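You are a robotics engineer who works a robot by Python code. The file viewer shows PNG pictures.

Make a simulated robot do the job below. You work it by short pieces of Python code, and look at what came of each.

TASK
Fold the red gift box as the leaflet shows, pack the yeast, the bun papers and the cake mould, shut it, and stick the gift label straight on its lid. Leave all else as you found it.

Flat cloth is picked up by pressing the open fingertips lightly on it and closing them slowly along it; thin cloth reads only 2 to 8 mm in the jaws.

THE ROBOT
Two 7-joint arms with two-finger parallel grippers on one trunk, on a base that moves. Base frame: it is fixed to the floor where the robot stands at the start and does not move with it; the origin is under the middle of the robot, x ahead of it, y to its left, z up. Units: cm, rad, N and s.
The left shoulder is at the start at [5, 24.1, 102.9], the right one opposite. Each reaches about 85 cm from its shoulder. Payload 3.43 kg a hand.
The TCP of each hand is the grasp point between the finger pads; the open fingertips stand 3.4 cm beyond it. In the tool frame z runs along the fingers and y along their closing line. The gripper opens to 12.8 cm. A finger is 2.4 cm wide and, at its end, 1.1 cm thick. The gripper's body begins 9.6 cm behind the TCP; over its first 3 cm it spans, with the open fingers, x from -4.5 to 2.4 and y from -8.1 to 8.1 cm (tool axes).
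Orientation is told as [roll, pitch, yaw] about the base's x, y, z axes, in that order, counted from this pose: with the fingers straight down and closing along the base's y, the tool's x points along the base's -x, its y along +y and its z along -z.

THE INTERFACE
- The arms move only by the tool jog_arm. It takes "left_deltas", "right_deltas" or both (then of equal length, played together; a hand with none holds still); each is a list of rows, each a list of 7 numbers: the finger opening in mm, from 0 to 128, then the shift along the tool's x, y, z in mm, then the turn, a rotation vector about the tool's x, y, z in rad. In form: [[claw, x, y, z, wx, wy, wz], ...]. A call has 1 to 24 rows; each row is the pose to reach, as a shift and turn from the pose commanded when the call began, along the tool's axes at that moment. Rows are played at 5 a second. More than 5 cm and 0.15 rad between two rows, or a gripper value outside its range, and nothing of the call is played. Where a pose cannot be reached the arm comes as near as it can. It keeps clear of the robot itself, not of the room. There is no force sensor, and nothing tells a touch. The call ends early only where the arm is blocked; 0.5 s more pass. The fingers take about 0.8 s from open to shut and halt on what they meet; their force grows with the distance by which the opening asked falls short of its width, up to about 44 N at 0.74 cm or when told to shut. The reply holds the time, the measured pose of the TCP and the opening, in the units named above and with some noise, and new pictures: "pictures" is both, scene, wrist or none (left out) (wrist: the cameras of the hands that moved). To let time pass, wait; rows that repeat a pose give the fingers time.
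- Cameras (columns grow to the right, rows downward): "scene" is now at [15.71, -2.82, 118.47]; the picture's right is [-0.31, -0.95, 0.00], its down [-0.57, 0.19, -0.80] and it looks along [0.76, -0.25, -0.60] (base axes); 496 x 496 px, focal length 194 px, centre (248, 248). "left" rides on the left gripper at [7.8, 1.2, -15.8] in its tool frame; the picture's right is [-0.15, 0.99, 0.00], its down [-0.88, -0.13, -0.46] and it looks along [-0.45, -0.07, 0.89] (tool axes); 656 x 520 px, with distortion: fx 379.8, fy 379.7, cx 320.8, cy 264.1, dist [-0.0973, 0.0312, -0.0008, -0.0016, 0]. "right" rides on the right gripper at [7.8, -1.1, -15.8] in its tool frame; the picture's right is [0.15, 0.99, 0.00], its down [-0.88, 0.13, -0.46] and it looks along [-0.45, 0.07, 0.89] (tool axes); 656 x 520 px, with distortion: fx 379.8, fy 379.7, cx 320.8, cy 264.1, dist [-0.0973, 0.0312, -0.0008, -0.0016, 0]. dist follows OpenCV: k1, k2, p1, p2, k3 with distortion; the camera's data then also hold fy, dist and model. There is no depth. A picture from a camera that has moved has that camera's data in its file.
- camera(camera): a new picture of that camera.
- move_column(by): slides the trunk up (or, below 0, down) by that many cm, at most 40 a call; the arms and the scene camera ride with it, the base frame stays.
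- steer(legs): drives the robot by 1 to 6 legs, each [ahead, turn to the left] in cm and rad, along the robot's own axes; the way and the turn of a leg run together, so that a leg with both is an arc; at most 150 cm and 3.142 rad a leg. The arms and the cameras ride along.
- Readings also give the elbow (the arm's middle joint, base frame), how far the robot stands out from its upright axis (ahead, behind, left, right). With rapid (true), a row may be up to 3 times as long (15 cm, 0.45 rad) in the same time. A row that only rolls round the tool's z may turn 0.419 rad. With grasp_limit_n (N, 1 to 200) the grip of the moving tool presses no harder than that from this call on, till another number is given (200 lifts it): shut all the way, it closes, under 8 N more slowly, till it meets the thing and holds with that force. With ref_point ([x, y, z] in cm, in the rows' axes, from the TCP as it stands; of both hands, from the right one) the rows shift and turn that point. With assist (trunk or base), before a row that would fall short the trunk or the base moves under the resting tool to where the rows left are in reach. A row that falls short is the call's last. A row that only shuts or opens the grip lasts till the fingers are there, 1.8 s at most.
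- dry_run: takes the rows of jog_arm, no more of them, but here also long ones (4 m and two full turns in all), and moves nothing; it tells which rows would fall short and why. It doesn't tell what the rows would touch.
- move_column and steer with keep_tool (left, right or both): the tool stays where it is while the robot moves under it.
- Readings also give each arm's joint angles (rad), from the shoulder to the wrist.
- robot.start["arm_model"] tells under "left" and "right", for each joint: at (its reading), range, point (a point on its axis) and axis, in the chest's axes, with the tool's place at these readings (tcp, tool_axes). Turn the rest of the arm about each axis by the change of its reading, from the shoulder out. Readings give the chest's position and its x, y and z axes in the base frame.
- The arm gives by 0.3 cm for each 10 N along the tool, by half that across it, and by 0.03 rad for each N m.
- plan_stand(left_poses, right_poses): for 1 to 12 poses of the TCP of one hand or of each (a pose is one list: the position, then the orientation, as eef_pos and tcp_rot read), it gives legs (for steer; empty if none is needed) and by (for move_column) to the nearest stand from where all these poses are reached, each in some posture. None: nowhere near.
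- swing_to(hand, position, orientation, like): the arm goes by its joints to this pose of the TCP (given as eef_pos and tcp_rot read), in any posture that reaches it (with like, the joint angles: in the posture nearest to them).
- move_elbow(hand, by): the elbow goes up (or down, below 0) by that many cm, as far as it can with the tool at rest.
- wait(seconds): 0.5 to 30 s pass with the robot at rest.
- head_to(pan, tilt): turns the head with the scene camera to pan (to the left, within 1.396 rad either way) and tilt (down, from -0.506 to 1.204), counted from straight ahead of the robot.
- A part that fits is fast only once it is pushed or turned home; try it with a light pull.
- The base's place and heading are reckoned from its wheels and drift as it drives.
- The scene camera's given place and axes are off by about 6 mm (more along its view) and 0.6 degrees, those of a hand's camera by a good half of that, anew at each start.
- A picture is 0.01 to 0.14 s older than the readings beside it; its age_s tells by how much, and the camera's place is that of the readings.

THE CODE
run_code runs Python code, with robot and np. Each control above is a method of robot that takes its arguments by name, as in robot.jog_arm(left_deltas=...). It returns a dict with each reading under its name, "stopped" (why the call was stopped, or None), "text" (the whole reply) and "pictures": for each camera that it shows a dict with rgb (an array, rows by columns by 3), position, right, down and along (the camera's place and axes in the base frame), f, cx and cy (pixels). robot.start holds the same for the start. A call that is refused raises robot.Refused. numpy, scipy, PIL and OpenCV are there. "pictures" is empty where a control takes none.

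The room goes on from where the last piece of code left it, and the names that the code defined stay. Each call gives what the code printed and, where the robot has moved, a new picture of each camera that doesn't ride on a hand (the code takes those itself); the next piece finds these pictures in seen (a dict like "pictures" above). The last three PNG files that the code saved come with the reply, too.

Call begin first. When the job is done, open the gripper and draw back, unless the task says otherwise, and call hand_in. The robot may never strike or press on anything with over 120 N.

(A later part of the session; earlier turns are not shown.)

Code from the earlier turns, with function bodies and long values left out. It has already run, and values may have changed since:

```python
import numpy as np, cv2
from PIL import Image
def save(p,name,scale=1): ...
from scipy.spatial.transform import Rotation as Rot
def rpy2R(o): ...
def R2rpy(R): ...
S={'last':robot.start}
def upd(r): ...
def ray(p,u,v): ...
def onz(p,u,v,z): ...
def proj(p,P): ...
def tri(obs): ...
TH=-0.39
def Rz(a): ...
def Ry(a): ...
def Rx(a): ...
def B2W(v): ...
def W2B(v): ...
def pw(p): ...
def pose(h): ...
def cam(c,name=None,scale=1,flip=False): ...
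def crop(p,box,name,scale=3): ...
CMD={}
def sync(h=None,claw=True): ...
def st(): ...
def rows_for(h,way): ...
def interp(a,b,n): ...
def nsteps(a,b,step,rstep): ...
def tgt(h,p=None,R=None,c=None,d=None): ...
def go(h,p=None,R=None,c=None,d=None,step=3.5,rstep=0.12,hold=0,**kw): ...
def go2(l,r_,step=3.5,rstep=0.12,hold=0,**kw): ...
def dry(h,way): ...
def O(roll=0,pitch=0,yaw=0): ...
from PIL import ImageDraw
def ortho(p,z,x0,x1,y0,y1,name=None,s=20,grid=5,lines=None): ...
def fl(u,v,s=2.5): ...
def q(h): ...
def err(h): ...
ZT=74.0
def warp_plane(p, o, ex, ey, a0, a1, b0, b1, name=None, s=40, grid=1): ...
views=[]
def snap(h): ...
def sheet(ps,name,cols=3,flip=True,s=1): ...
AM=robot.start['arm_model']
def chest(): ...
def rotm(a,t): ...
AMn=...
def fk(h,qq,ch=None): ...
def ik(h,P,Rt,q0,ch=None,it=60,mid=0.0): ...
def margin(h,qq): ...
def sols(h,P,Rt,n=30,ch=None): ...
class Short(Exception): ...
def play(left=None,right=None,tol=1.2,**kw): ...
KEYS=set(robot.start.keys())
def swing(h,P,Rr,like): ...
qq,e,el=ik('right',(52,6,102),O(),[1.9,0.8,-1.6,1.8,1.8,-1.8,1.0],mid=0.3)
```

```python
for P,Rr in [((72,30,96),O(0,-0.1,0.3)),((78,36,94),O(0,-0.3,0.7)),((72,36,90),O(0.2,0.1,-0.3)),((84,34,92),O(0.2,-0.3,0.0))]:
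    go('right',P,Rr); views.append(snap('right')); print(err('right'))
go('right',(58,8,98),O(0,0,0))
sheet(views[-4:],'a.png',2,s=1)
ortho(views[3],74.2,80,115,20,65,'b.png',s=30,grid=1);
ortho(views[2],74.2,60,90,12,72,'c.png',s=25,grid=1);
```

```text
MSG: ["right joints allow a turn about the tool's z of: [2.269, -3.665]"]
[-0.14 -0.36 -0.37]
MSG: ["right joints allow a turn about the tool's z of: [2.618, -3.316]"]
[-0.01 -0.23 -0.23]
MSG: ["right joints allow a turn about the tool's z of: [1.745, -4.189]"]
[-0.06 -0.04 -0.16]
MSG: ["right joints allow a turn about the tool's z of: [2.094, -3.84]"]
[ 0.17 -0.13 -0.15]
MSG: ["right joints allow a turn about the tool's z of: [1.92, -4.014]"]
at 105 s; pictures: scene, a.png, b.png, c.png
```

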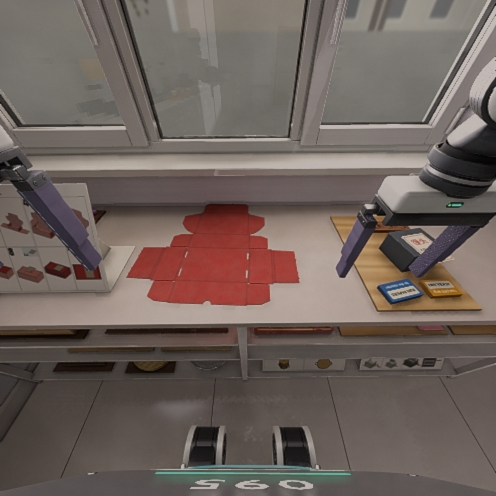

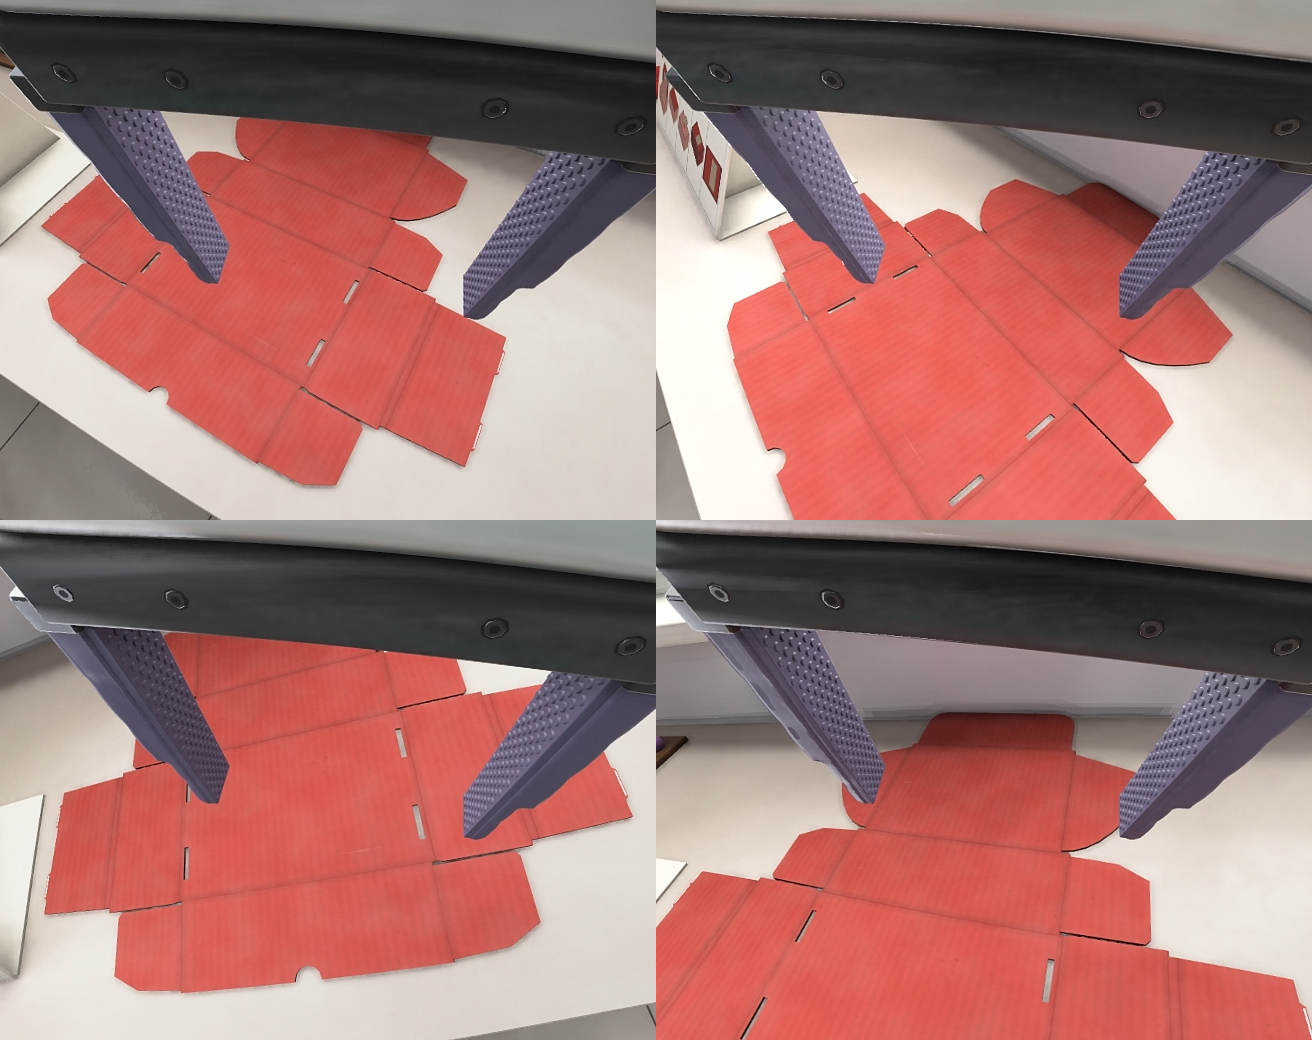

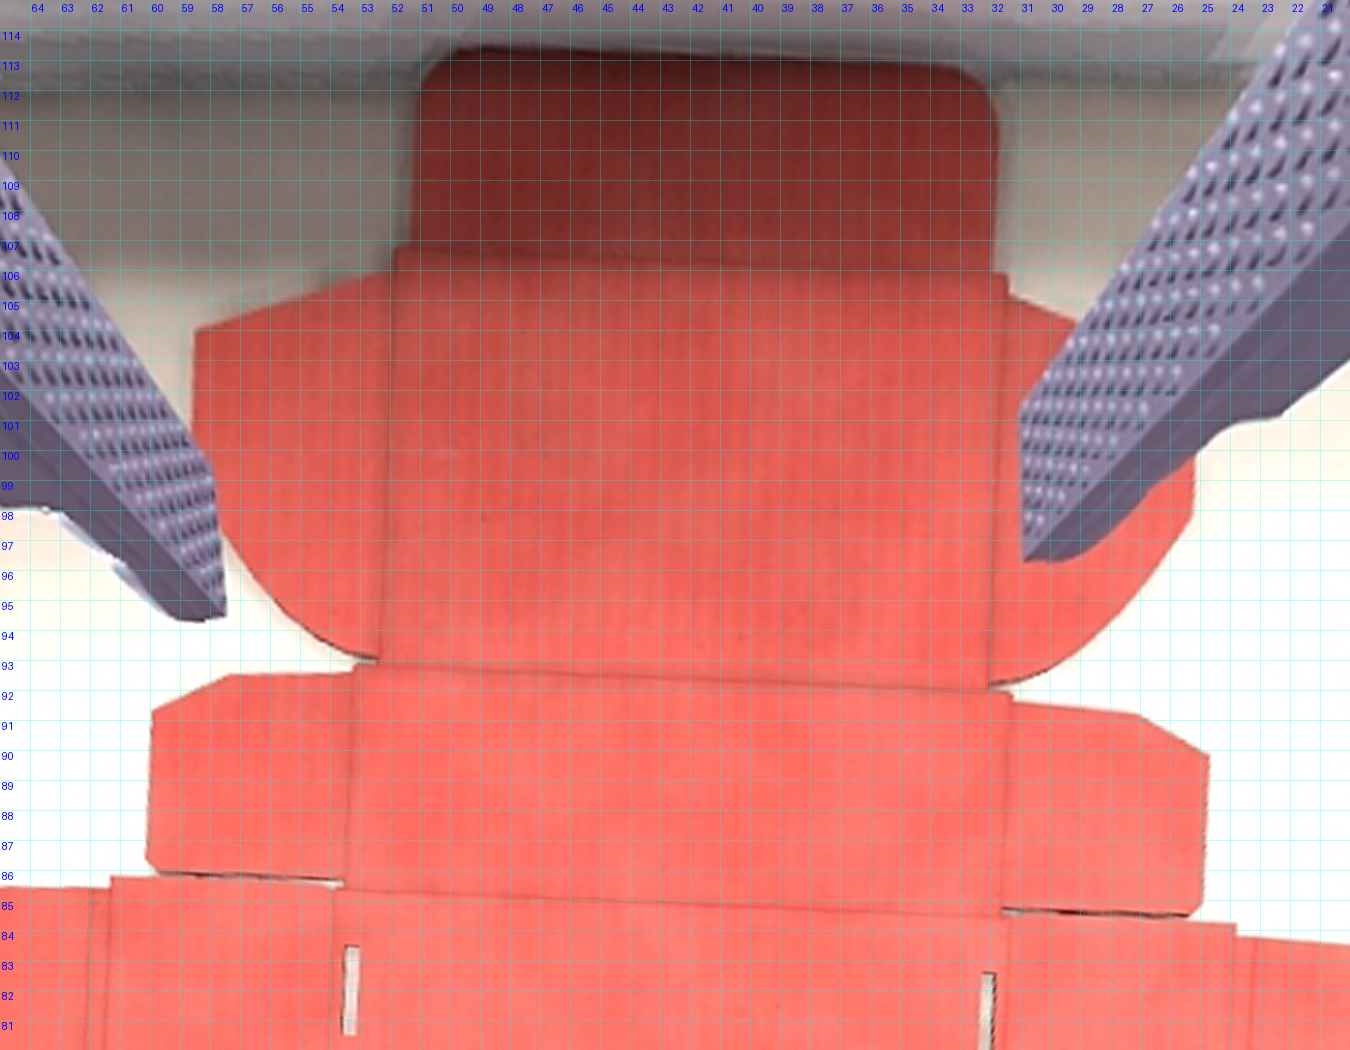

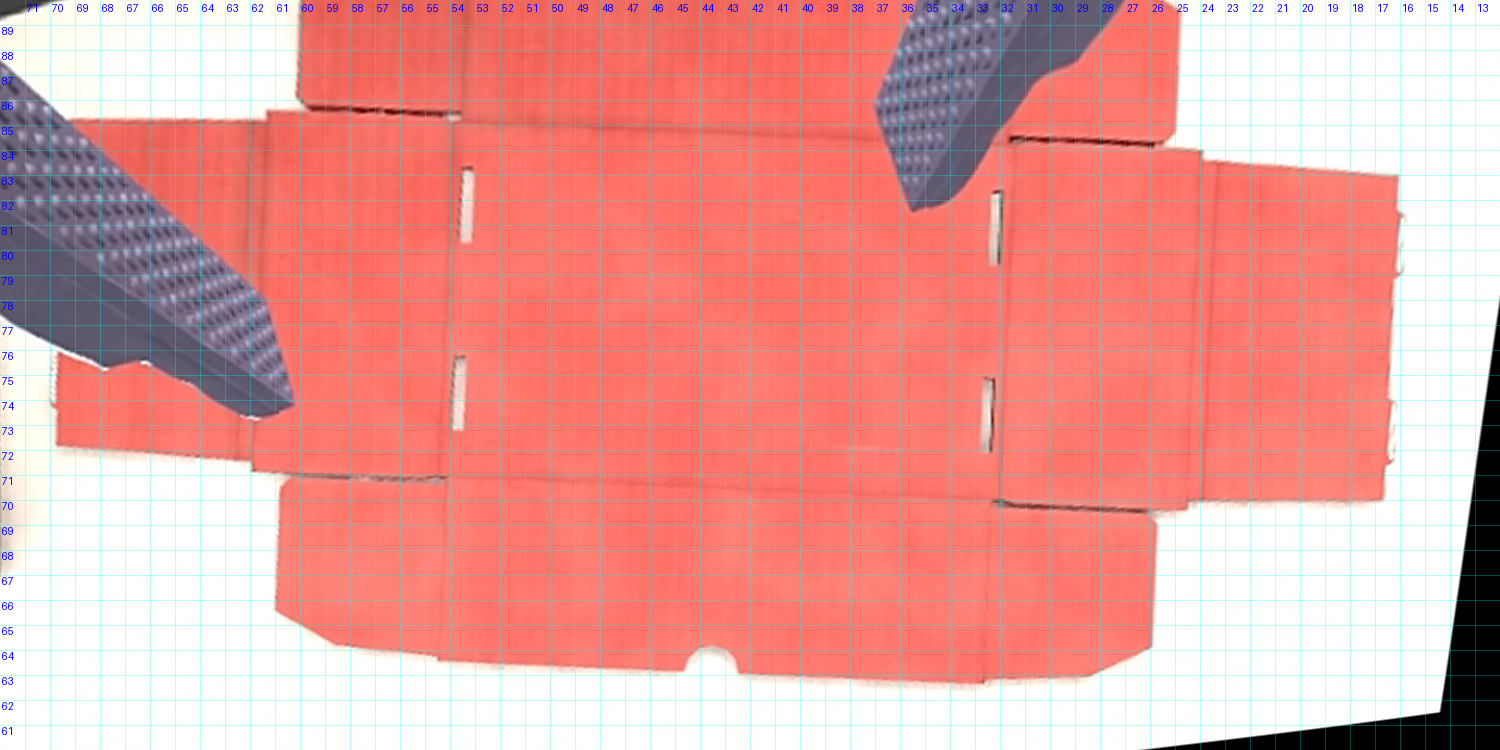

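```python
from scipy.optimize import least_squares
from scipy import ndimage as ndi
half0=np.array([(-14.55,1.2),(-14.55,10.9),(-14.35,10.9),(-14.1,15.1),(-12.8,17.55),(-7.9,17.55),(-7.2,17.3),(-7.2,18.75),(-6.8,18.75),(-6.5,26.55),(6.5,26.55),(6.8,18.75),(7.2,18.75),(7.2,17.3),(7.9,17.55),(12.8,17.55),(14.1,15.1),(14.45,10.9),(14.9,10.4),(15.5,12.5),(17.5,14.9),(20.7,16.75),(25.6,16.75),(27.9,10.2)])
useseg=[0,2,3,4,8,9,10,14,15,16,21,22]
def edgepts(p):
    im=p['rgb'].astype(float); s=(im[...,0]-im[...,1])/(im[...,0]+20)
    s=ndi.gaussian_filter(s,0.5)
    thr=0.27
    pts=[]
    for ax in (0,1):
        a=s if ax==0 else s.T
        m=(a[:-1]-thr)*(a[1:]-thr)<0
        i,j=np.nonzero(m); f=(thr-a[i,j])/(a[i+1,j]-a[i,j])
        pts.append(np.c_[j,i+f] if ax==0 else np.c_[i+f,j])
    pts=np.vstack(pts)
    blue=ndi.binary_dilation((im[...,2]>im[...,1]+8)&(im[...,2]>im[...,0]+4)|(im.max(2)<50),iterations=4)
    k=~blue[np.round(pts[:,1]).astype(int),np.round(pts[:,0]).astype(int)]
    return pts[k]
def rays(p,uv):
    if 'dist' in p:
        K=np.array([[p['f'],0,p['cx']],[0,p['fy'],p['cy']],[0,0,1]])
        xy=cv2.undistortPointsIter(uv.reshape(-1,1,2).astype(float),K,np.array(p['dist'],float),None,None,(cv2.TERM_CRITERIA_COUNT,20,0))[:,0]
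    else: xy=(uv-[p['cx'],p['cy']])/p['f']
    return np.c_[xy,np.ones(len(xy))]
def Cm(p): return np.c_[p['right'],p['down'],p['along']]
def segd(P,A,B):
    d=B-A; L=np.linalg.norm(d,axis=1); t=d/L[:,None]; n=np.c_[-t[:,1],t[:,0]]
    rel=P[:,None]-A[None]; s=(rel*t).sum(2); dn=(rel*n).sum(2)
    return s,dn,L
data=[]
for p in views:
    uv=edgepts(p); data.append(rays(p,uv))
names=['left','right','scene']
def toblank(i,x,D):
    p=views[i]; k=names.index(p['name']); c=x[3+6*k:9+6*k]; C=Cm(p)
    o=p['position']+C@c[:3]; d=(C@Rot.from_rotvec(c[3:]/100).as_matrix()@D.T).T
    P=o+d*((74.18-o[2])/d[:,2])[:,None]
    Q=(Rz(-x[2]/100)@(P-[x[0],x[1],0]).T).T[:,:2]; Q[:,1]=np.abs(Q[:,1]); return Q
x=np.r_[77.65,43.0,-4.1,np.zeros(18),half0.ravel()]
for gate in (1.0,0.5,0.3):
    H=x[21:].reshape(-1,2); A=H[useseg];B=H[np.array(useseg)+1]
    sel=[]
    for i in range(len(views)):
        Q=toblank(i,x,data[i]); s,dn,L=segd(Q,A,B); dd=np.where((s>0.5)&(s<L-0.5),np.abs(dn),9)
        j=dd.argmin(1); k=dd.min(1)<gate*(1.5 if views[i]['name']=='scene' else 1); sel.append((data[i][k][::2],j[k][::2]))
    def res(x):
        H=x[21:].reshape(-1,2); A=H[useseg];B=H[np.array(useseg)+1]; out=[]
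        for i in range(len(views)):
            Q=toblank(i,x,sel[i][0]); s,dn,L=segd(Q,A,B); out.append(dn[np.arange(len(Q)),sel[i][1]])
        return np.r_[np.concatenate(out),0.3*x[3:21],0.3*(x[21:]-half0.ravel())]
    o=least_squares(res,x,loss='soft_l1',f_scale=0.1); x=o.x; print(gate,np.std(o.fun),len(o.fun))
print(x[:3]); print(x[3:21].reshape(3,6)); print(x[21:].reshape(-1,2).T)
```

```text
1.0 0.12173351260501673 5472
0.5 0.08060009198659582 6070
0.3 0.0778345694462472 6041
[77.43 42.85 -4.51]
[[-0.1   0.11 -0.51  0.56  0.05  0.2 ]
 [ 0.23 -0.38  0.41  0.59  0.34  0.42]
 [-0.06 -0.28  0.91 -0.28 -0.44 -0.12]]
[[-14.71 -14.69 -14.51 -14.21 -12.91  -7.9   -7.2   -7.2   -6.95  -6.62
    6.6    6.91   7.2    7.2    7.9   12.91  14.23  14.54  14.9   15.5
   17.5   20.7   25.78  28.16]
 [  1.2   10.9   10.91  15.28  17.8   17.8   17.3   18.75  18.76  26.94
   26.99  18.75  18.75  17.3   17.81  17.81  15.3   10.91  10.4   12.5
   14.9   16.89  16.92  10.28]]
at 105 s; pictures: none, as the robot has not moved
```

```python
CAL={n:x[3+6*k:9+6*k].copy() for k,n in enumerate(names)}
def corr(p,name):
    c=CAL[name]; C=Cm(p); U,_,Vt=np.linalg.svd(C); C=U@Vt; q_=dict(p); q_['position']=p['position']+C@c[:3]; C2=C@Rot.from_rotvec(c[3:]/100).as_matrix()
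    q_['right'],q_['down'],q_['along']=C2.T; q_['name']=name; return q_
def cam(c,name=None,scale=2,flip=None):
    p=corr(pw(robot.camera(camera=c)['pictures'][c]),c)
    if name: show(p,name,scale,flip=flip)
    return p
def show(p,name,scale=2,lines=None,flip=None,box=None):
    if flip is None: flip=p['name']!='scene' and p['down'][2]>-0.05
    im=Image.fromarray(p['rgb']).resize((int(p['rgb'].shape[1]*scale),int(p['rgb'].shape[0]*scale)),Image.BICUBIC)
    if lines is not None:
        d=ImageDraw.Draw(im)
        for L in lines:
            L=np.array(L,float); L=np.vstack([np.linspace(L[i],L[i+1],6) for i in range(len(L)-1)])
            if ((L-p['position'])@p['along']).min()<2: continue
            uv=(proj(p,L)+0.5)*scale-0.5; d.line([tuple(a) for a in uv],fill=(0,255,0))
    if box is not None: im=im.crop([int(b*scale) for b in box])
    if flip: im=im.rotate(180)
    im.save(name)
def finger_lines(P,R,w):
    out=[]
    for s in (1,-1):
        y0,y1=s*w/2,s*(w/2+1.1)
        out.append([P+R@np.array(a) for a in [(1.2,y0,-1),(1.2,y0,3.4),(-1.2,y0,3.4),(-1.2,y0,-1)]])
        out.append([P+R@np.array(a) for a in [(1.2,y0,3.4),(1.2,y1,3.4),(1.2,y1,-1)]])
    return out
for v,n in ((views[2],'a.png'),(views[-2],'b.png')):
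    pc=corr(v,v['name']); show(pc,n,3,finger_lines(v['tp'],v['tR'],12.8),box=(150,150,540,330))
```

```text
at 105 s; pictures: a.png, b.png
```

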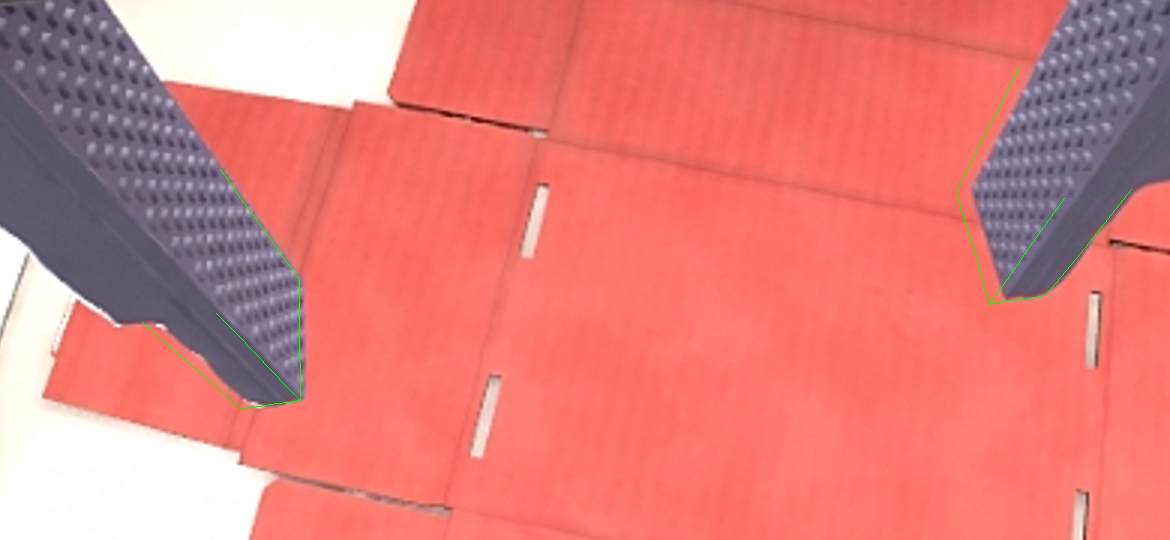

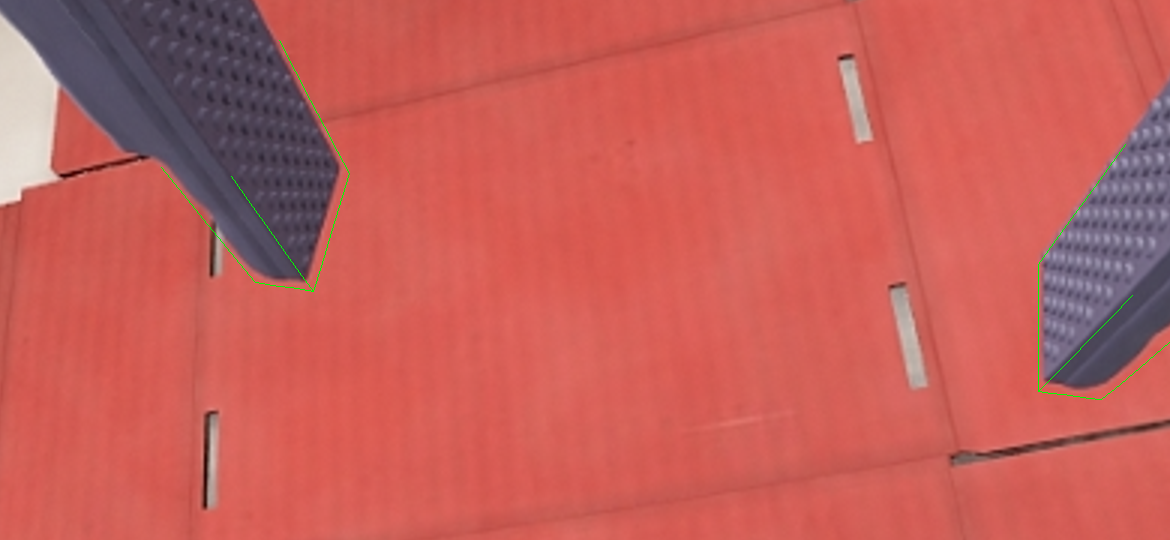

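```python
KEYS|={"right joints allow a turn about the tool's z of","left joints allow a turn about the tool's z of"}
BX=np.array([77.43,42.85,-0.0451])
def b2w(u,v,z=0,B=None):
    B=BX if B is None else B
    return np.array([B[0],B[1],ZT])+Rz(B[2])@np.array([u,v,z],float)
go('left',(70,48,92),O(0,0,-0.045),c=110)
go('left',b2w(0,0,3.4+1.5))
for dz in (0.5,0.2,0.0,-0.15):
    go('left',b2w(0,0,3.4+dz),step=1); print(dz,pose('left')[0],err('left'))
```

```text
0.5 [77.39 42.81 77.97] [-0.04 -0.04  0.07]
0.2 [77.55 42.67 77.69] [ 0.12 -0.18  0.09]
0.0 [77.31 42.58 77.7 ] [-0.12 -0.27  0.3 ]
-0.15 [77.31 42.58 77.69] [-0.12 -0.27  0.44]
at 111 s; pictures: scene
```

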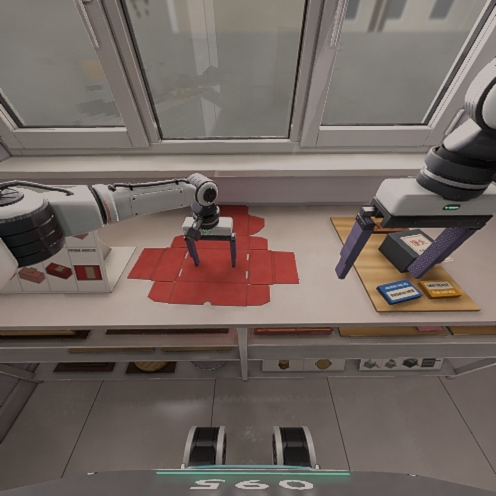

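```python
go('left',(77.43,42.85,77.48),step=1)
go('left',(73.7,38,77.48),O(0,0,-0.02),step=0.8)
print(err('left'))
go('left',(69.5,33,77.48),O(0,0,0.0),step=0.8)
print(err('left'))
pl=cam('left','a.png')
```

```text
[-0.36 -0.02  0.14]
[-0.26 -0.25  0.17]
at 116 s; pictures: scene, a.png
```

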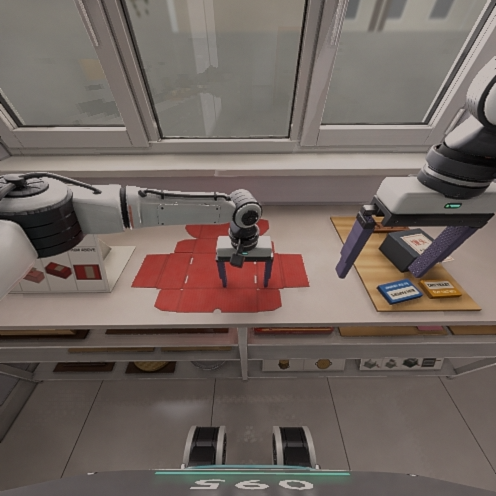

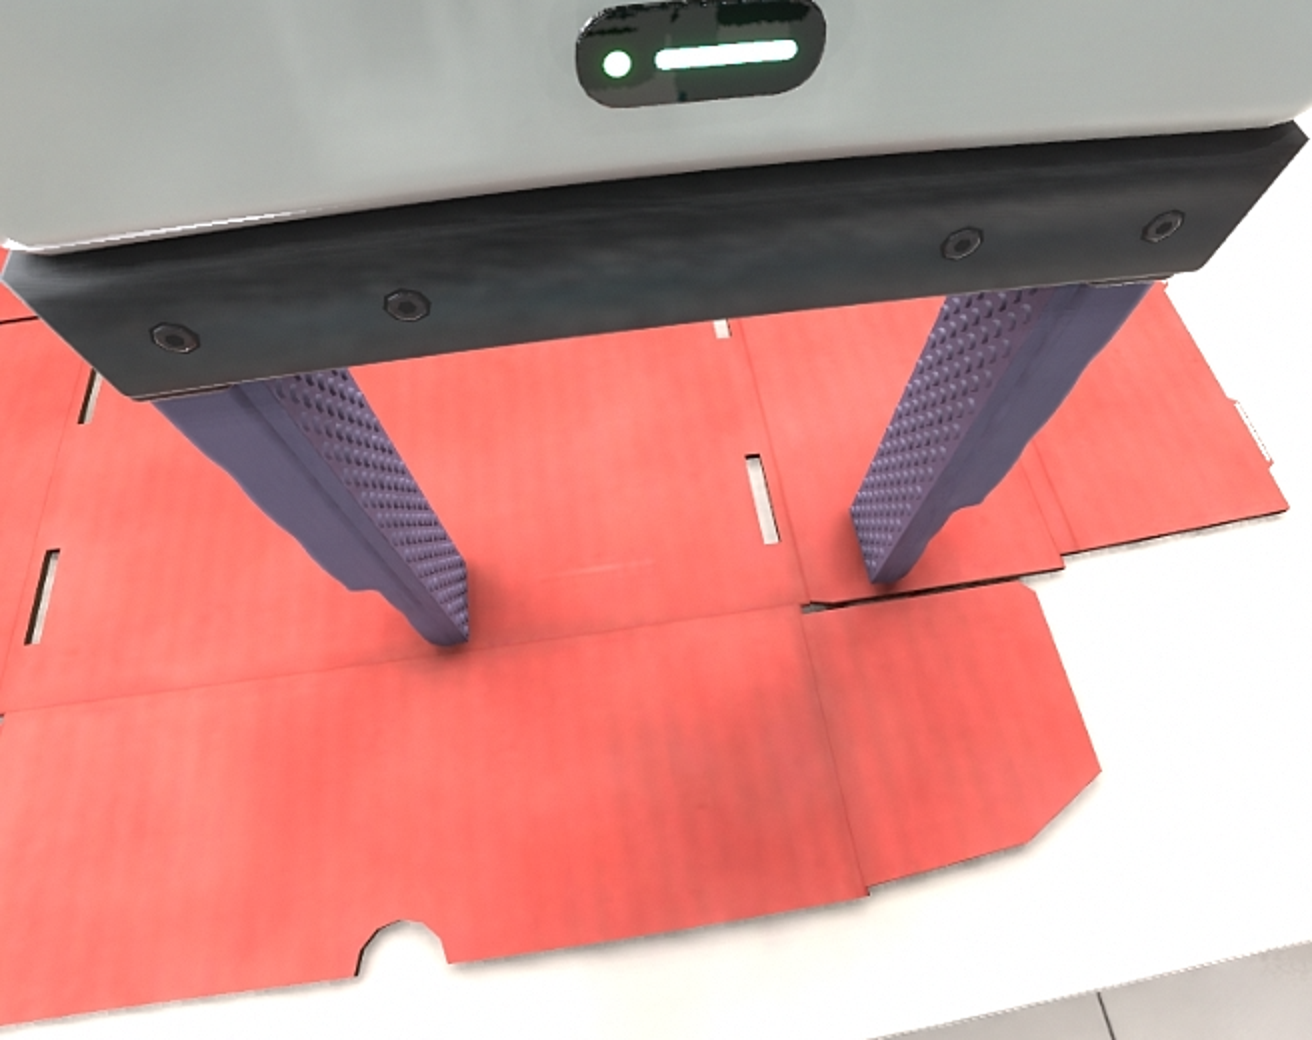

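```python
go('left',d=(0,0,3),step=1.5)
go('left',(68,42,96),O(0,0,0.1),c=128)
pl=snap('left')
HALF=x[21:].reshape(-1,2).copy()
def fitflat(ps,B0,segs=useseg):
    xx=np.array(B0,float); A=HALF[segs];B=HALF[np.array(segs)+1]
    Ps=[]
    for p in ps:
        d=(Cm(p)@rays(p,edgepts(p)).T).T; Ps.append(p['position']+d*((74.18-p['position'][2])/d[:,2])[:,None])
    P=np.vstack(Ps)
    def loc(xx,P):
        Q=(Rz(-xx[2])@(P-[xx[0],xx[1],0]).T).T[:,:2]; Q[:,1]=np.abs(Q[:,1]); return Q
    for gate in (2.5,1.5,1,0.5,0.3):
        s,dn,L=segd(loc(xx,P),A,B); dd=np.where((s>0.5)&(s<L-0.5),np.abs(dn),9); j=dd.argmin(1);k=dd.min(1)<gate
        o=least_squares(lambda y:segd(loc(y,P[k]),A,B)[1][np.arange(k.sum()),j[k]],xx,loss='soft_l1',f_scale=0.1); xx=o.x
    print('fit',xx[:2],round(xx[2],4),'rms',round(np.std(o.fun),3),k.sum()); return xx
BX=fitflat([pl],[75,41,-0.03])
o=b2w(0,0,0.2); warp_plane(pl,o,-Rz(BX[2])[:,1],-Rz(BX[2])[:,0],-29,29,-17,17,'a.png',s=27);
```

```text
fit [75.16 40.35] -0.0037 rms 0.038 966
at 119 s; pictures: scene, a.png
```

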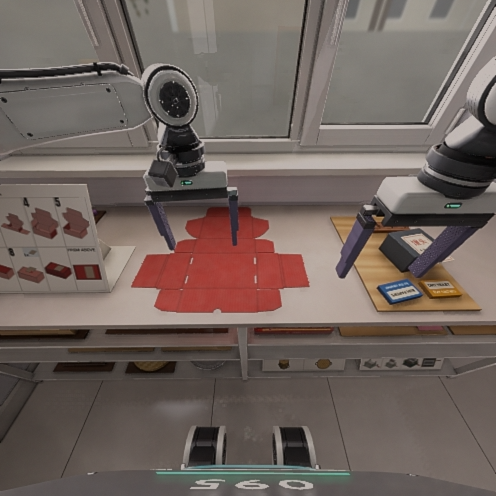

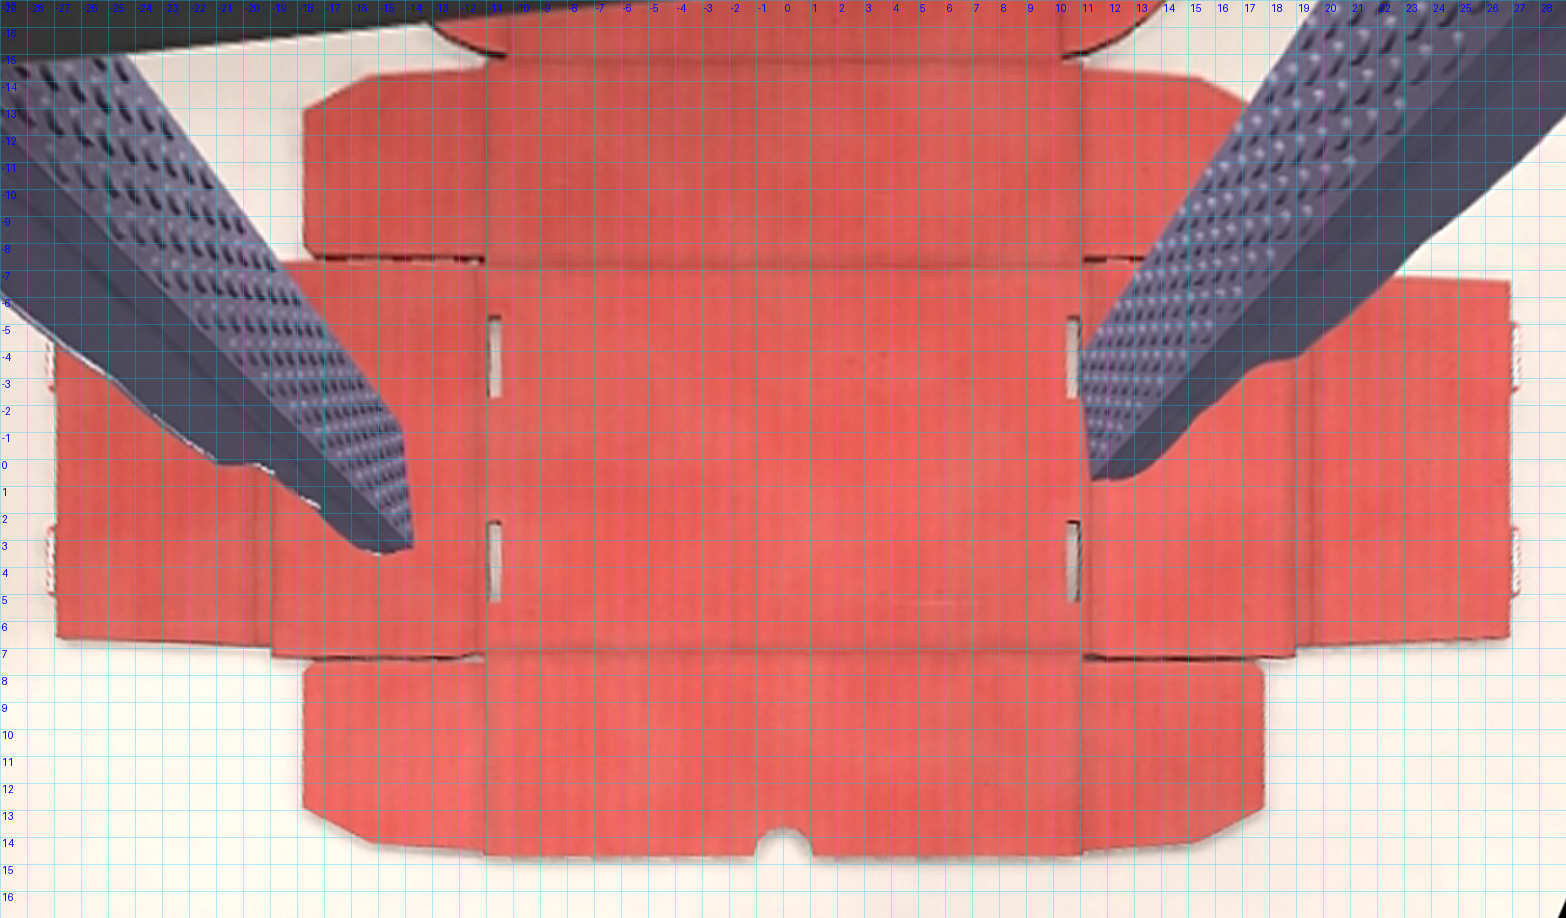

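```python
zc=3.4
go2(tgt('left',b2w(9.0,19.5,zc+5),O(),c=0),tgt('right',b2w(9.0,-20.5,zc+5),O(),c=0))
go2(tgt('left',b2w(9.0,19.5,zc+0.6)),tgt('right',b2w(9.0,-20.5,zc+0.6)),step=1.5)
go2(tgt('left',b2w(9.0,19.5,zc-0.1)),tgt('right',b2w(9.0,-20.5,zc-0.1)),step=0.4)
st()
a=cam('left');b=cam('right');sheet([a,b],'a.png',2)
```

```text
MSG: ['right hand out of reach, approached as far as the arm can: row 3 (row 3: the arm is stretched; short by 0.8 cm and 0.0 rad)']
STOP None {'left': array([-0.24, -0.24,  0.02]), 'right': array([-0.11,  0.1 ,  0.79])}
Traceback (most recent call last):
  File "code25", line 4, in <module>
    go2(tgt('left',b2w(9.0,19.5,zc+0.6)),tgt('right',b2w(9.0,-20.5,zc+0.6)),step=1.5)
    ~~~^^^^^^^^^^^^^^^^^^^^^^^^^^^^^^^^^^^^^^^^^^^^^^^^^^^^^^^^^^^^^^^^^^^^^^^^^^^^^^
  File "code5", line 75, in go2
    return play(left=a+[a[-1]]*hold,right=b+[b[-1]]*hold,**kw)
  File "code18", line 20, in play
    raise Short()
Short
at 123 s; pictures: scene
```

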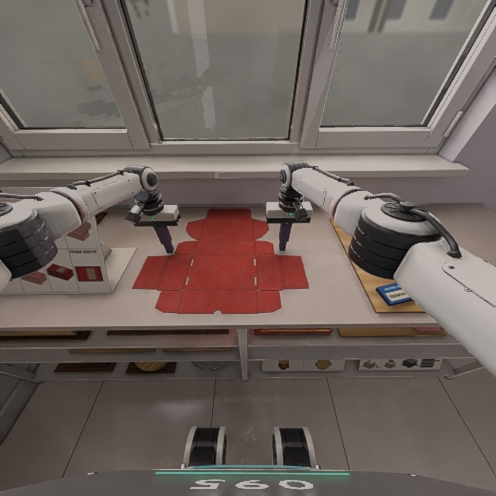

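```python
sync()
go2(tgt('left',(66,52,92)),tgt('right',(66,14,92)))
r=upd(robot.steer(legs=[[6,0.0]])); sync(); print(r['stopped'],r['robot x, y, heading'])
go2(tgt('left',(68,48,94),c=128),tgt('right',(68,20,94),c=128))
a=snap('left');b=cam('right')
BX=fitflat([a],BX);BX=fitflat([b],BX);BX=fitflat([a,b],BX)
st()
ortho(b,74,52,70,0,50,'a.png',s=25,grid=1);
```

```text
None [35.89, 19.77, -0.396]
fit [75.05 40.35] -0.0032 rms 0.032 1010
fit [74.96 40.41] -0.0032 rms 0.059 788
fit [75.02 40.37] -0.004 rms 0.064 1801
left p [67.84 48.23 94.07] err [-0.16  0.23  0.07] rerr [0.003, -0.001, 0.004] w 12.8 elb [ 55.07  74.93 116.62] q [ 1.79  0.73 -1.63  1.92  1.75 -1.6   1.19]
right p [68.14 19.93 94.03] err [ 0.14 -0.07  0.03] rerr [-0.005, 0.004, -0.001] w 12.79 elb [ 57.12  -7.86 114.36] q [ 1.67  0.58 -1.49  1.85  1.69 -1.68  1.26]
chest [ 25.67  31.94 111.53] t 128.8
at 129 s; pictures: scene, a.png
```

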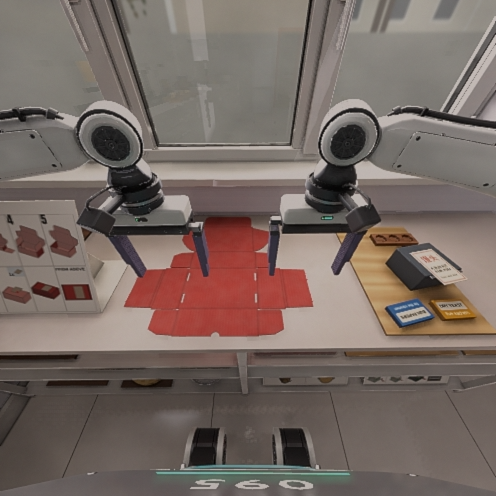

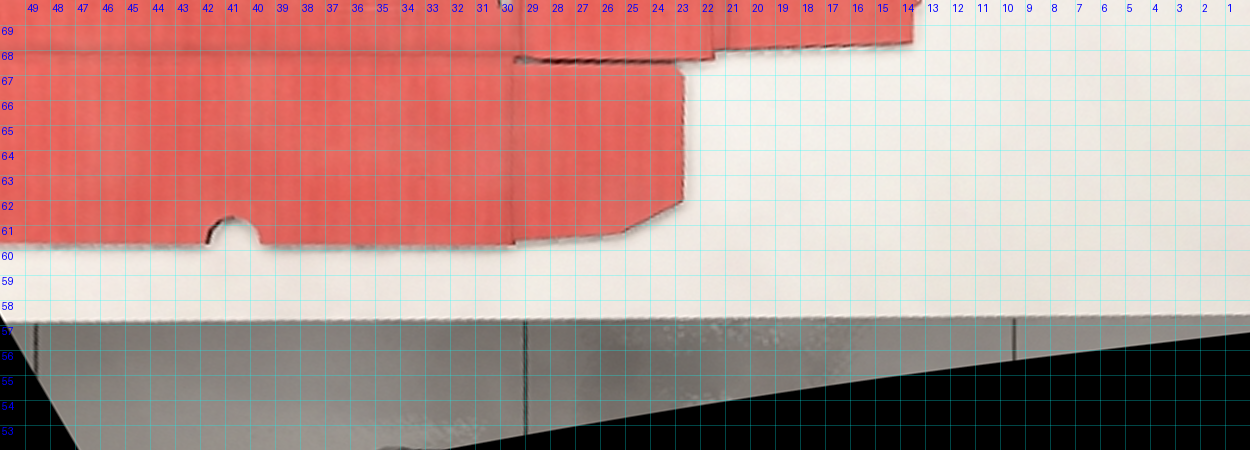

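```python
go2(tgt('left',b2w(9.0,19.5,zc+5),O(),c=0),tgt('right',b2w(9.0,-20.5,zc+5),O(),c=0))
go2(tgt('left',b2w(9.0,19.5,zc+0.6)),tgt('right',b2w(9.0,-20.5,zc+0.6)),step=1.5)
go2(tgt('left',b2w(9.0,19.5,zc-0.1)),tgt('right',b2w(9.0,-20.5,zc-0.1)),step=0.4)
st()
d=np.array([-6.4,-7.6,0])
go2(tgt('left',d=d),tgt('right',d=d+[-0.25,0,0]),step=0.6)
st()
a=cam('left');b=cam('right');sheet([a,b],'a.png',2)
```

```text
left p [84.03 59.92 77.38] err [-0.07  0.08  0.08] rerr [-0.003, -0.0, 0.004] w 0.0 elb [ 57.48  71.59 108.17] q [ 1.43  0.61 -1.71  1.08  1.57 -1.33  0.49]
right p [83.87 19.86 77.5 ] err [-0.07  0.02  0.2 ] rerr [-0.005, -0.0, 0.003] w 0.0 elb [ 60.67   1.88 106.44] q [ 1.38  0.25 -1.6   0.96  1.46 -1.4   0.72]
chest [ 25.66  31.88 112.08] t 132.5
left p [77.64 52.29 77.5 ] err [-0.06  0.06  0.2 ] rerr [0.001, -0.001, 0.004] w 0.0 elb [ 56.99  72.61 108.61] q [ 1.45  0.64 -1.74  1.46  1.49 -1.32  0.85]
right p [77.37 12.17 77.45] err [ 0.09 -0.07  0.15] rerr [0.001, -0.004, 0.001] w 0.0 elb [ 56.6   -8.7  106.58] q [ 1.35  0.61 -1.6   1.45  1.41 -1.4   0.84]
chest [ 25.7   32.   112.24] t 136.3
at 136 s; pictures: scene, a.png
```

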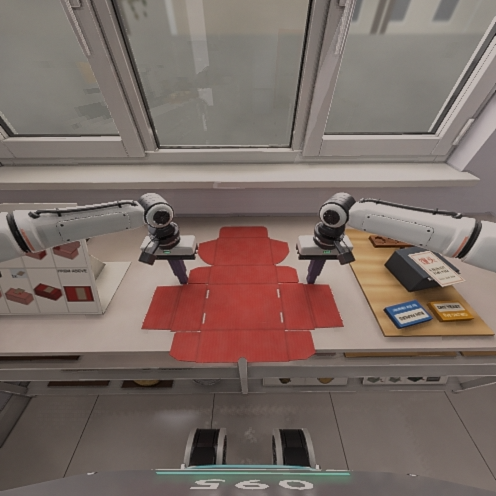

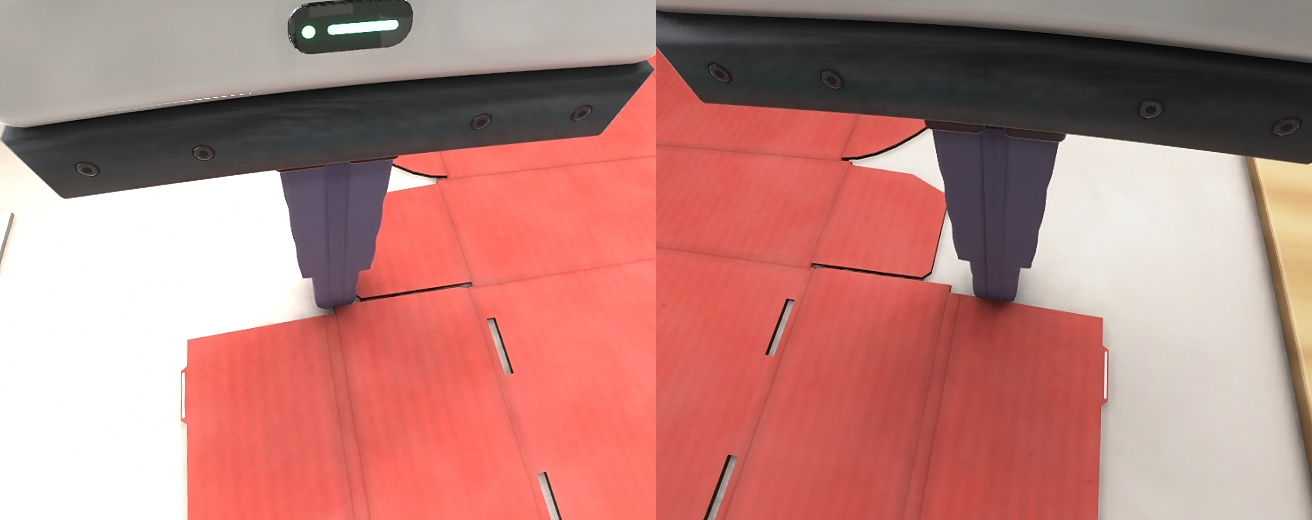

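```python
go2(tgt('left',d=(0.5,0.5,0.3)),tgt('right',d=(0.5,0,0.3)),step=0.5)
go2(tgt('left',d=(0,0,5)),tgt('right',d=(0,0,5)))
go2(tgt('left',(66,48,94),c=128),tgt('right',(66,18,94),c=128))
a=snap('left');b=cam('right')
BX=fitflat([a,b],[69,33,0])
PAN={}
def addp(n,par,hp,ax,poly): PAN[n]=dict(par=par,hp=np.array(list(hp)+[0.],float),ax=np.array(list(ax)+[0.],float),poly=np.c_[np.array(poly,float),np.zeros(len(poly))])
addp('base',None,(0,0),(1,0),[(-7.1,-11.35),(-7.1,11.35),(7.1,11.35),(7.1,-11.35)])
addp('front','base',(-7.1,0),(0,1),[(-7.1,-11.05),(-14.7,-11.05),(-14.7,-1.1),(-13.65,0),(-14.7,1.1),(-14.7,11.05),(-7.1,11.05)])
addp('back','base',(7.1,0),(0,-1),[(7.1,-11.05),(14.75,-11.05),(14.75,11.05),(7.1,11.05)])
addp('lid','back',(14.75,0),(0,-1),[(14.75,-10.3),(28.9,-10.3),(28.9,10.3),(14.75,10.3)])
addp('tuck','lid',(28.9,0),(0,-1),[(28.9,-9.85),(34,-9.85),(35.3,-9.3),(35.85,-8),(35.85,8),(35.3,9.3),(34,9.85),(28.9,9.85)])
for s,n in ((1,'L'),(-1,'R')):
    f=lambda L:[(a_,s*b_) for a_,b_ in L]
    addp('fe'+n,'front',(0,s*11.05),(s,0),f([(-7.45,11.05),(-7.45,17.35),(-7.9,17.8),(-12.9,17.8),(-14.2,15.3),(-14.5,11.05)]))
    addp('be'+n,'back',(0,s*11.05),(s,0),f([(7.45,11.05),(7.45,17.35),(7.9,17.8),(12.9,17.8),(14.2,15.3),(14.5,11.05)]))
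    addp('wing'+n,'lid',(0,s*10.3),(s,0),f([(14.95,10.3),(15.5,12.5),(17.5,14.9),(20.8,16.9),(25.8,16.9),(28.15,10.3)]))
    addp('side'+n,'base',(0,s*11.35),(s,0),f([(-7.3,11.35),(-7.3,19),(7.3,19),(7.3,11.35)]))
    addp('strip'+n,'side'+n,(0,s*19.0),(s,0),f([(-6.95,19),(-6.92,19.6),(6.92,19.6),(6.95,19)]))
    addp('inner'+n,'strip'+n,(0,s*19.6),(s,0),f([(-6.92,19.6),(-6.6,26.95),(6.6,26.95),(6.92,19.6)]))
ANG={n:0. for n in PAN}
def frames(A=None,B=None):
    A={**ANG,**(A or {})}; B=BX if B is None else B
    F={'base':(Rz(B[2]),np.array([B[0],B[1],ZT+0.1]))}
    for n,p in PAN.items():
        if p['par'] is None: continue
        R,t=F[p['par']]; Q=rotm(p['ax'],np.radians(A[n])); F[n]=(R@Q,t+R@(p['hp']-Q@p['hp']))
    return F
def ppt(n,u,v,w=0,A=None,B=None):
    R,t=frames(A,B)[n]; return R@np.array([u,v,w],float)+t
def blines(A=None,B=None,only=None):
    F=frames(A,B); return [ (lambda P:np.vstack([P,P[:1]]))(PAN[n]['poly']@F[n][0].T+F[n][1]) for n in PAN if only is None or n in only]
def boxpts(lo,hi,d=0.6):
    g=[np.linspace(a_,b_,max(2,int(np.ceil((b_-a_)/d))+1)) for a_,b_ in zip(lo,hi)]
    P=np.stack(np.meshgrid(*g,indexing='ij'),-1).reshape(-1,3); k=((np.abs(P-lo)<1e-6)|(np.abs(P-hi)<1e-6)).any(1); return P[k]
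def hand_boxes(h,c):
    w=c/20; s=1 if h=='left' else -1
    return {'f+':((-1.2,w,-1),(1.2,w+1.1,3.4)),'f-':((-1.2,-w-1.1,-1),(1.2,-w,3.4)),'F+':((-1.2,w,-9.6),(1.2,w+1.6,-1)),'F-':((-1.2,-w-1.6,-9.6),(1.2,-w,-1)),
      'body':((-4.5,-8.1,-15.5),(2.6,8.1,-9.6)),'cam':((5,s*1.2-2.6,-19.5),(11,s*1.2+2.6,-14)),'wrist':((-4.5,-4.5,-29),(4.5,4.5,-15.5))}
def sdbox(P,lo,hi):
    lo=np.array(lo);hi=np.array(hi); d=np.maximum(lo-P,P-hi); return np.linalg.norm(np.maximum(d,0),axis=1)+np.minimum(d.max(1),0)
from matplotlib.path import Path
```

```text
fit [69.25 33.46] 0.0023 rms 0.093 1674
Traceback (most recent call last):
  File "code28", line 43, in <module>
    from matplotlib.path import Path
ModuleNotFoundError: No module named 'matplotlib'
at 140 s; pictures: scene
```

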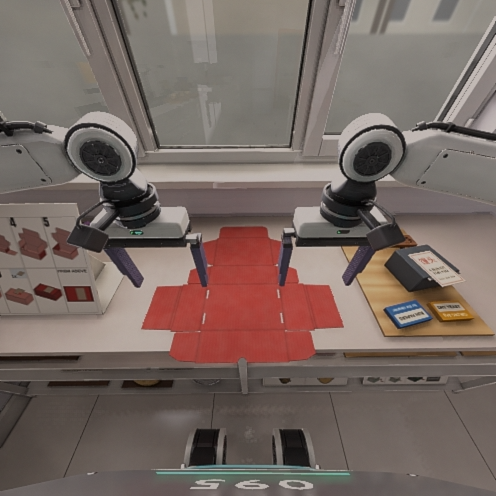

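```python
def samp(poly,d=0.35):
    P=poly[:,:2]; lo,hi=P.min(0),P.max(0)
    G=np.array([(a_,b_) for a_ in np.arange(lo[0],hi[0],d) for b_ in np.arange(lo[1],hi[1],d) if cv2.pointPolygonTest(P.astype(np.float32),(float(a_),float(b_)),False)>=0]).reshape(-1,2)
    E=np.vstack([np.linspace(P[i],P[(i+1)%len(P)],int(np.linalg.norm(P[i]-P[(i+1)%len(P)])/0.2)+2) for i in range(len(P))])
    Q=np.vstack([G,E]); return np.c_[Q,np.zeros(len(Q))]
for n in PAN: PAN[n]['pts']=samp(PAN[n]['poly'])
def clear(h,T,A=None,B=None,lim=1.0):
    P,R,c=T; F=frames(A,B); out={}
    for n in PAN:
        X=(PAN[n]['pts']@F[n][0].T+F[n][1]-P)@R
        ds={k:sdbox(X,*b_).min()-0.1 for k,b_ in hand_boxes(h,c).items()}; k=min(ds,key=ds.get)
        if ds[k]<lim: out[n]=(k,round(float(ds[k]),2))
    zs={k:(np.array([[a_,b2,c_] for a_ in (b_[0][0],b_[1][0]) for b2 in (b_[0][1],b_[1][1]) for c_ in (b_[0][2],b_[1][2])])@R.T+P)[:,2].min()-ZT for k,b_ in hand_boxes(h,c).items()}
    k=min(zs,key=zs.get)
    if zs[k]<lim: out['table']=(k,round(float(zs[k]),2))
    return out
def hh(Tl,Tr):
    best=(99,)
    for k,b_ in hand_boxes('left',Tl[2]).items():
        X=(boxpts(np.array(b_[0]),np.array(b_[1]),1.0)@Tl[1].T+Tl[0]-Tr[0])@Tr[1]
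        for k2,b2 in hand_boxes('right',Tr[2]).items():
            dd=sdbox(X,*b2).min()
            if dd<best[0]: best=(round(float(dd),2),k,k2)
    return best
def hlines(h,T=None):
    P,R,c=T or (*pose(h),S['last'][h+'_gripper_width']*10); out=[]
    for lo,hi in hand_boxes(h,c).values():
        for z in (lo[2],hi[2]): out.append([P+R@np.array(v_) for v_ in [(lo[0],lo[1],z),(hi[0],lo[1],z),(hi[0],hi[1],z),(lo[0],hi[1],z),(lo[0],lo[1],z)]])
        for x_ in (lo[0],hi[0]):
            for y_ in (lo[1],hi[1]): out.append([P+R@np.array((x_,y_,lo[2])),P+R@np.array((x_,y_,hi[2]))])
    return out
ps=cam('scene'); show(ps,'a.png',3.5,blines()+hlines('left')+hlines('right'),box=(50,100,450,400))
```

```text
at 140 s; pictures: a.png
```

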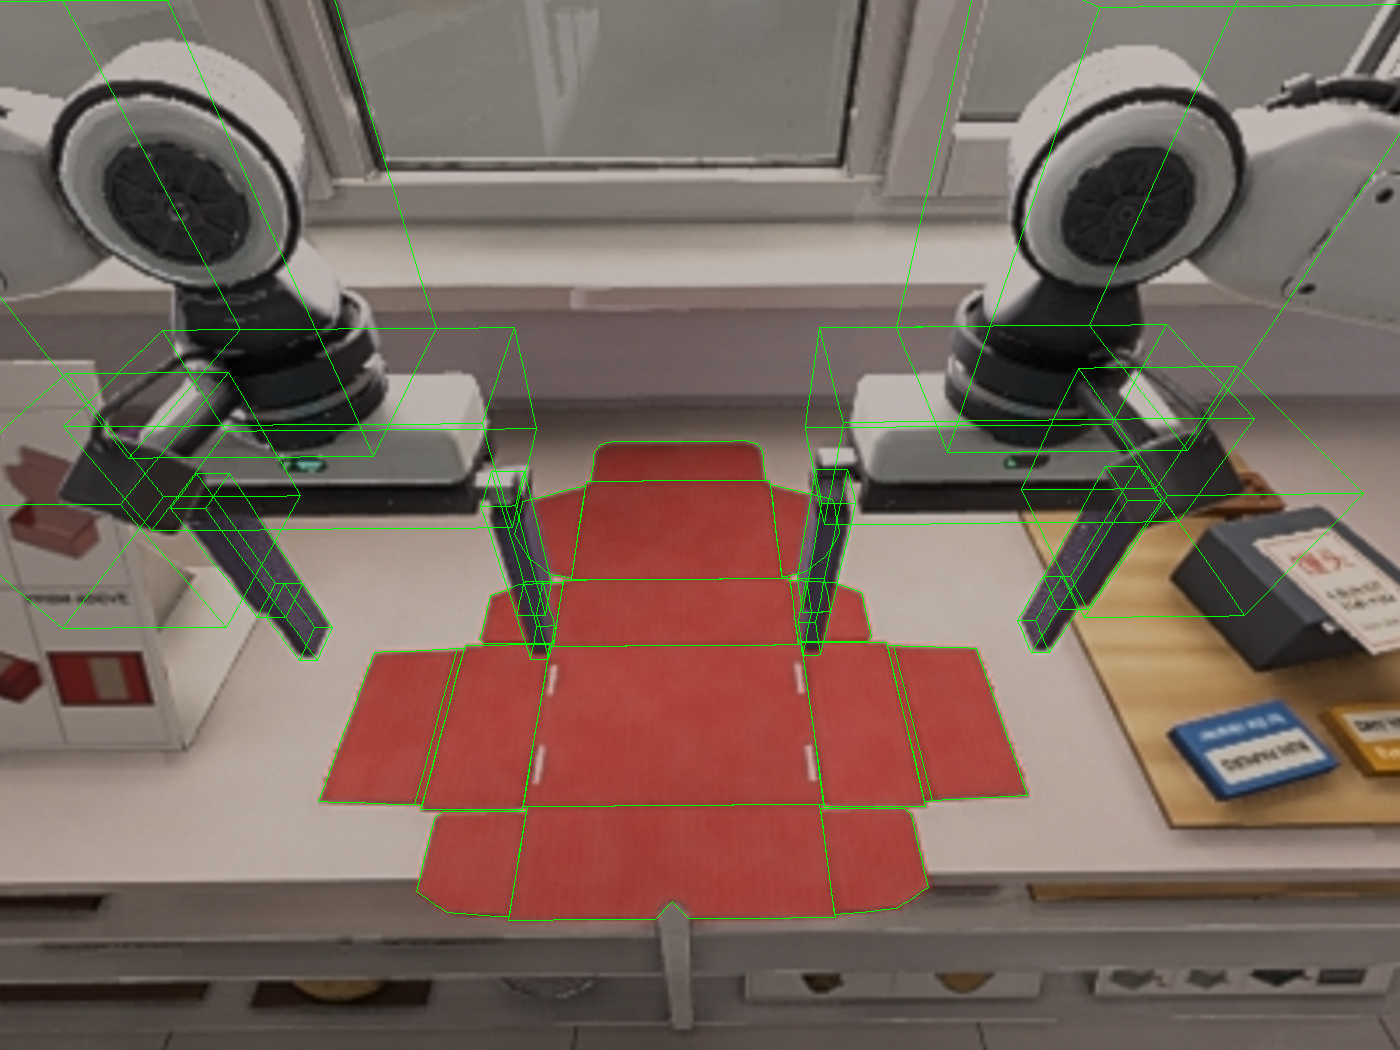

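```python
def hand_boxes(h,c):
    w=c/20; s=1 if h=='left' else -1; bw=max(6.7,w+1.8)
    return {'f+':((-1.2,w,-1),(1.2,w+1.1,3.4)),'f-':((-1.2,-w-1.1,-1),(1.2,-w,3.4)),'F+':((-1.2,w,-9.6),(1.2,w+1.6,-1)),'F-':((-1.2,-w-1.6,-9.6),(1.2,-w,-1)),
      'body':((-4.5,-bw,-14.2),(2.5,bw,-9.6)),'cam':((5.5,s*1.2-2.4,-19.2),(10.5,s*1.2+2.4,-14.6)),'wrist':((-4.2,-4.2,-28),(4.2,4.2,-14.2))}
def at(point,R,off=(0,0,3.4),c=0): return (np.array(point,float)-R@np.array(off,float),R,c)
def low(R,c=0):
    w=c/20+1.1; return min((R@np.array([a_,b_,3.4]))[2] for a_ in (-1.2,1.2) for b_ in (-w,w))
def onsurf(u,v,z,R,c=0):
    # tip centre above (u,v), lowest corner at height z over the table
    P=b2w(u,v,0)-R@np.array([0,0,3.4]); P[2]=ZT+z-low(R,c); return (P,R,c)
def G(h,T,**k): return go(h,T[0],T[1],T[2],**k)
def up(T,d): return (T[0]+np.array([0,0,d]) if np.isscalar(d) else T[0]+np.array(d,float),T[1],T[2])
RL=O(-0.4,0,0)
TL=onsurf(3.5,5,0.2,RL)
TR=at(b2w(-15.2,-4.5,0.0),O(),(-1.2,0,3.4))
print(hh(TL,TR),hh(TL,at(b2w(-5,-4.5,5.5),O(),(-1.2,0,3.4))))
print(dry('right',[up(TR,8),TR]),dry('left',[up(TL,8),TL]))
go2(up(TL,6),up(TR,8))
go2(up(TL,0.5),up(TR,0.0),step=2)
G('left',up(TL,-0.3),step=0.4)
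st()
b=cam('right','a.png')
```

```text
(10.02, 'cam', 'body') (3.94, 'body', 'body')
every row is in reach every row is in reach
left p [72.72 39.79 77.77] err [-0.02 -0.01  0.31] rerr [0.001, -0.002, 0.001] w 0.0 elb [ 55.79  73.09 105.73] q [ 1.28  0.65 -1.61  1.64  1.56 -1.04  0.94]
right p [52.91 28.56 77.59] err [ 0.05 -0.37  0.19] rerr [0.002, -0.001, 0.0] w 0.02 elb [ 59.31  -0.27 104.89] q [ 1.31  0.33 -1.78  2.14  1.2  -1.46  1.85]
chest [ 25.77  31.94 113.14] t 144.0
at 144 s; pictures: scene, a.png
```

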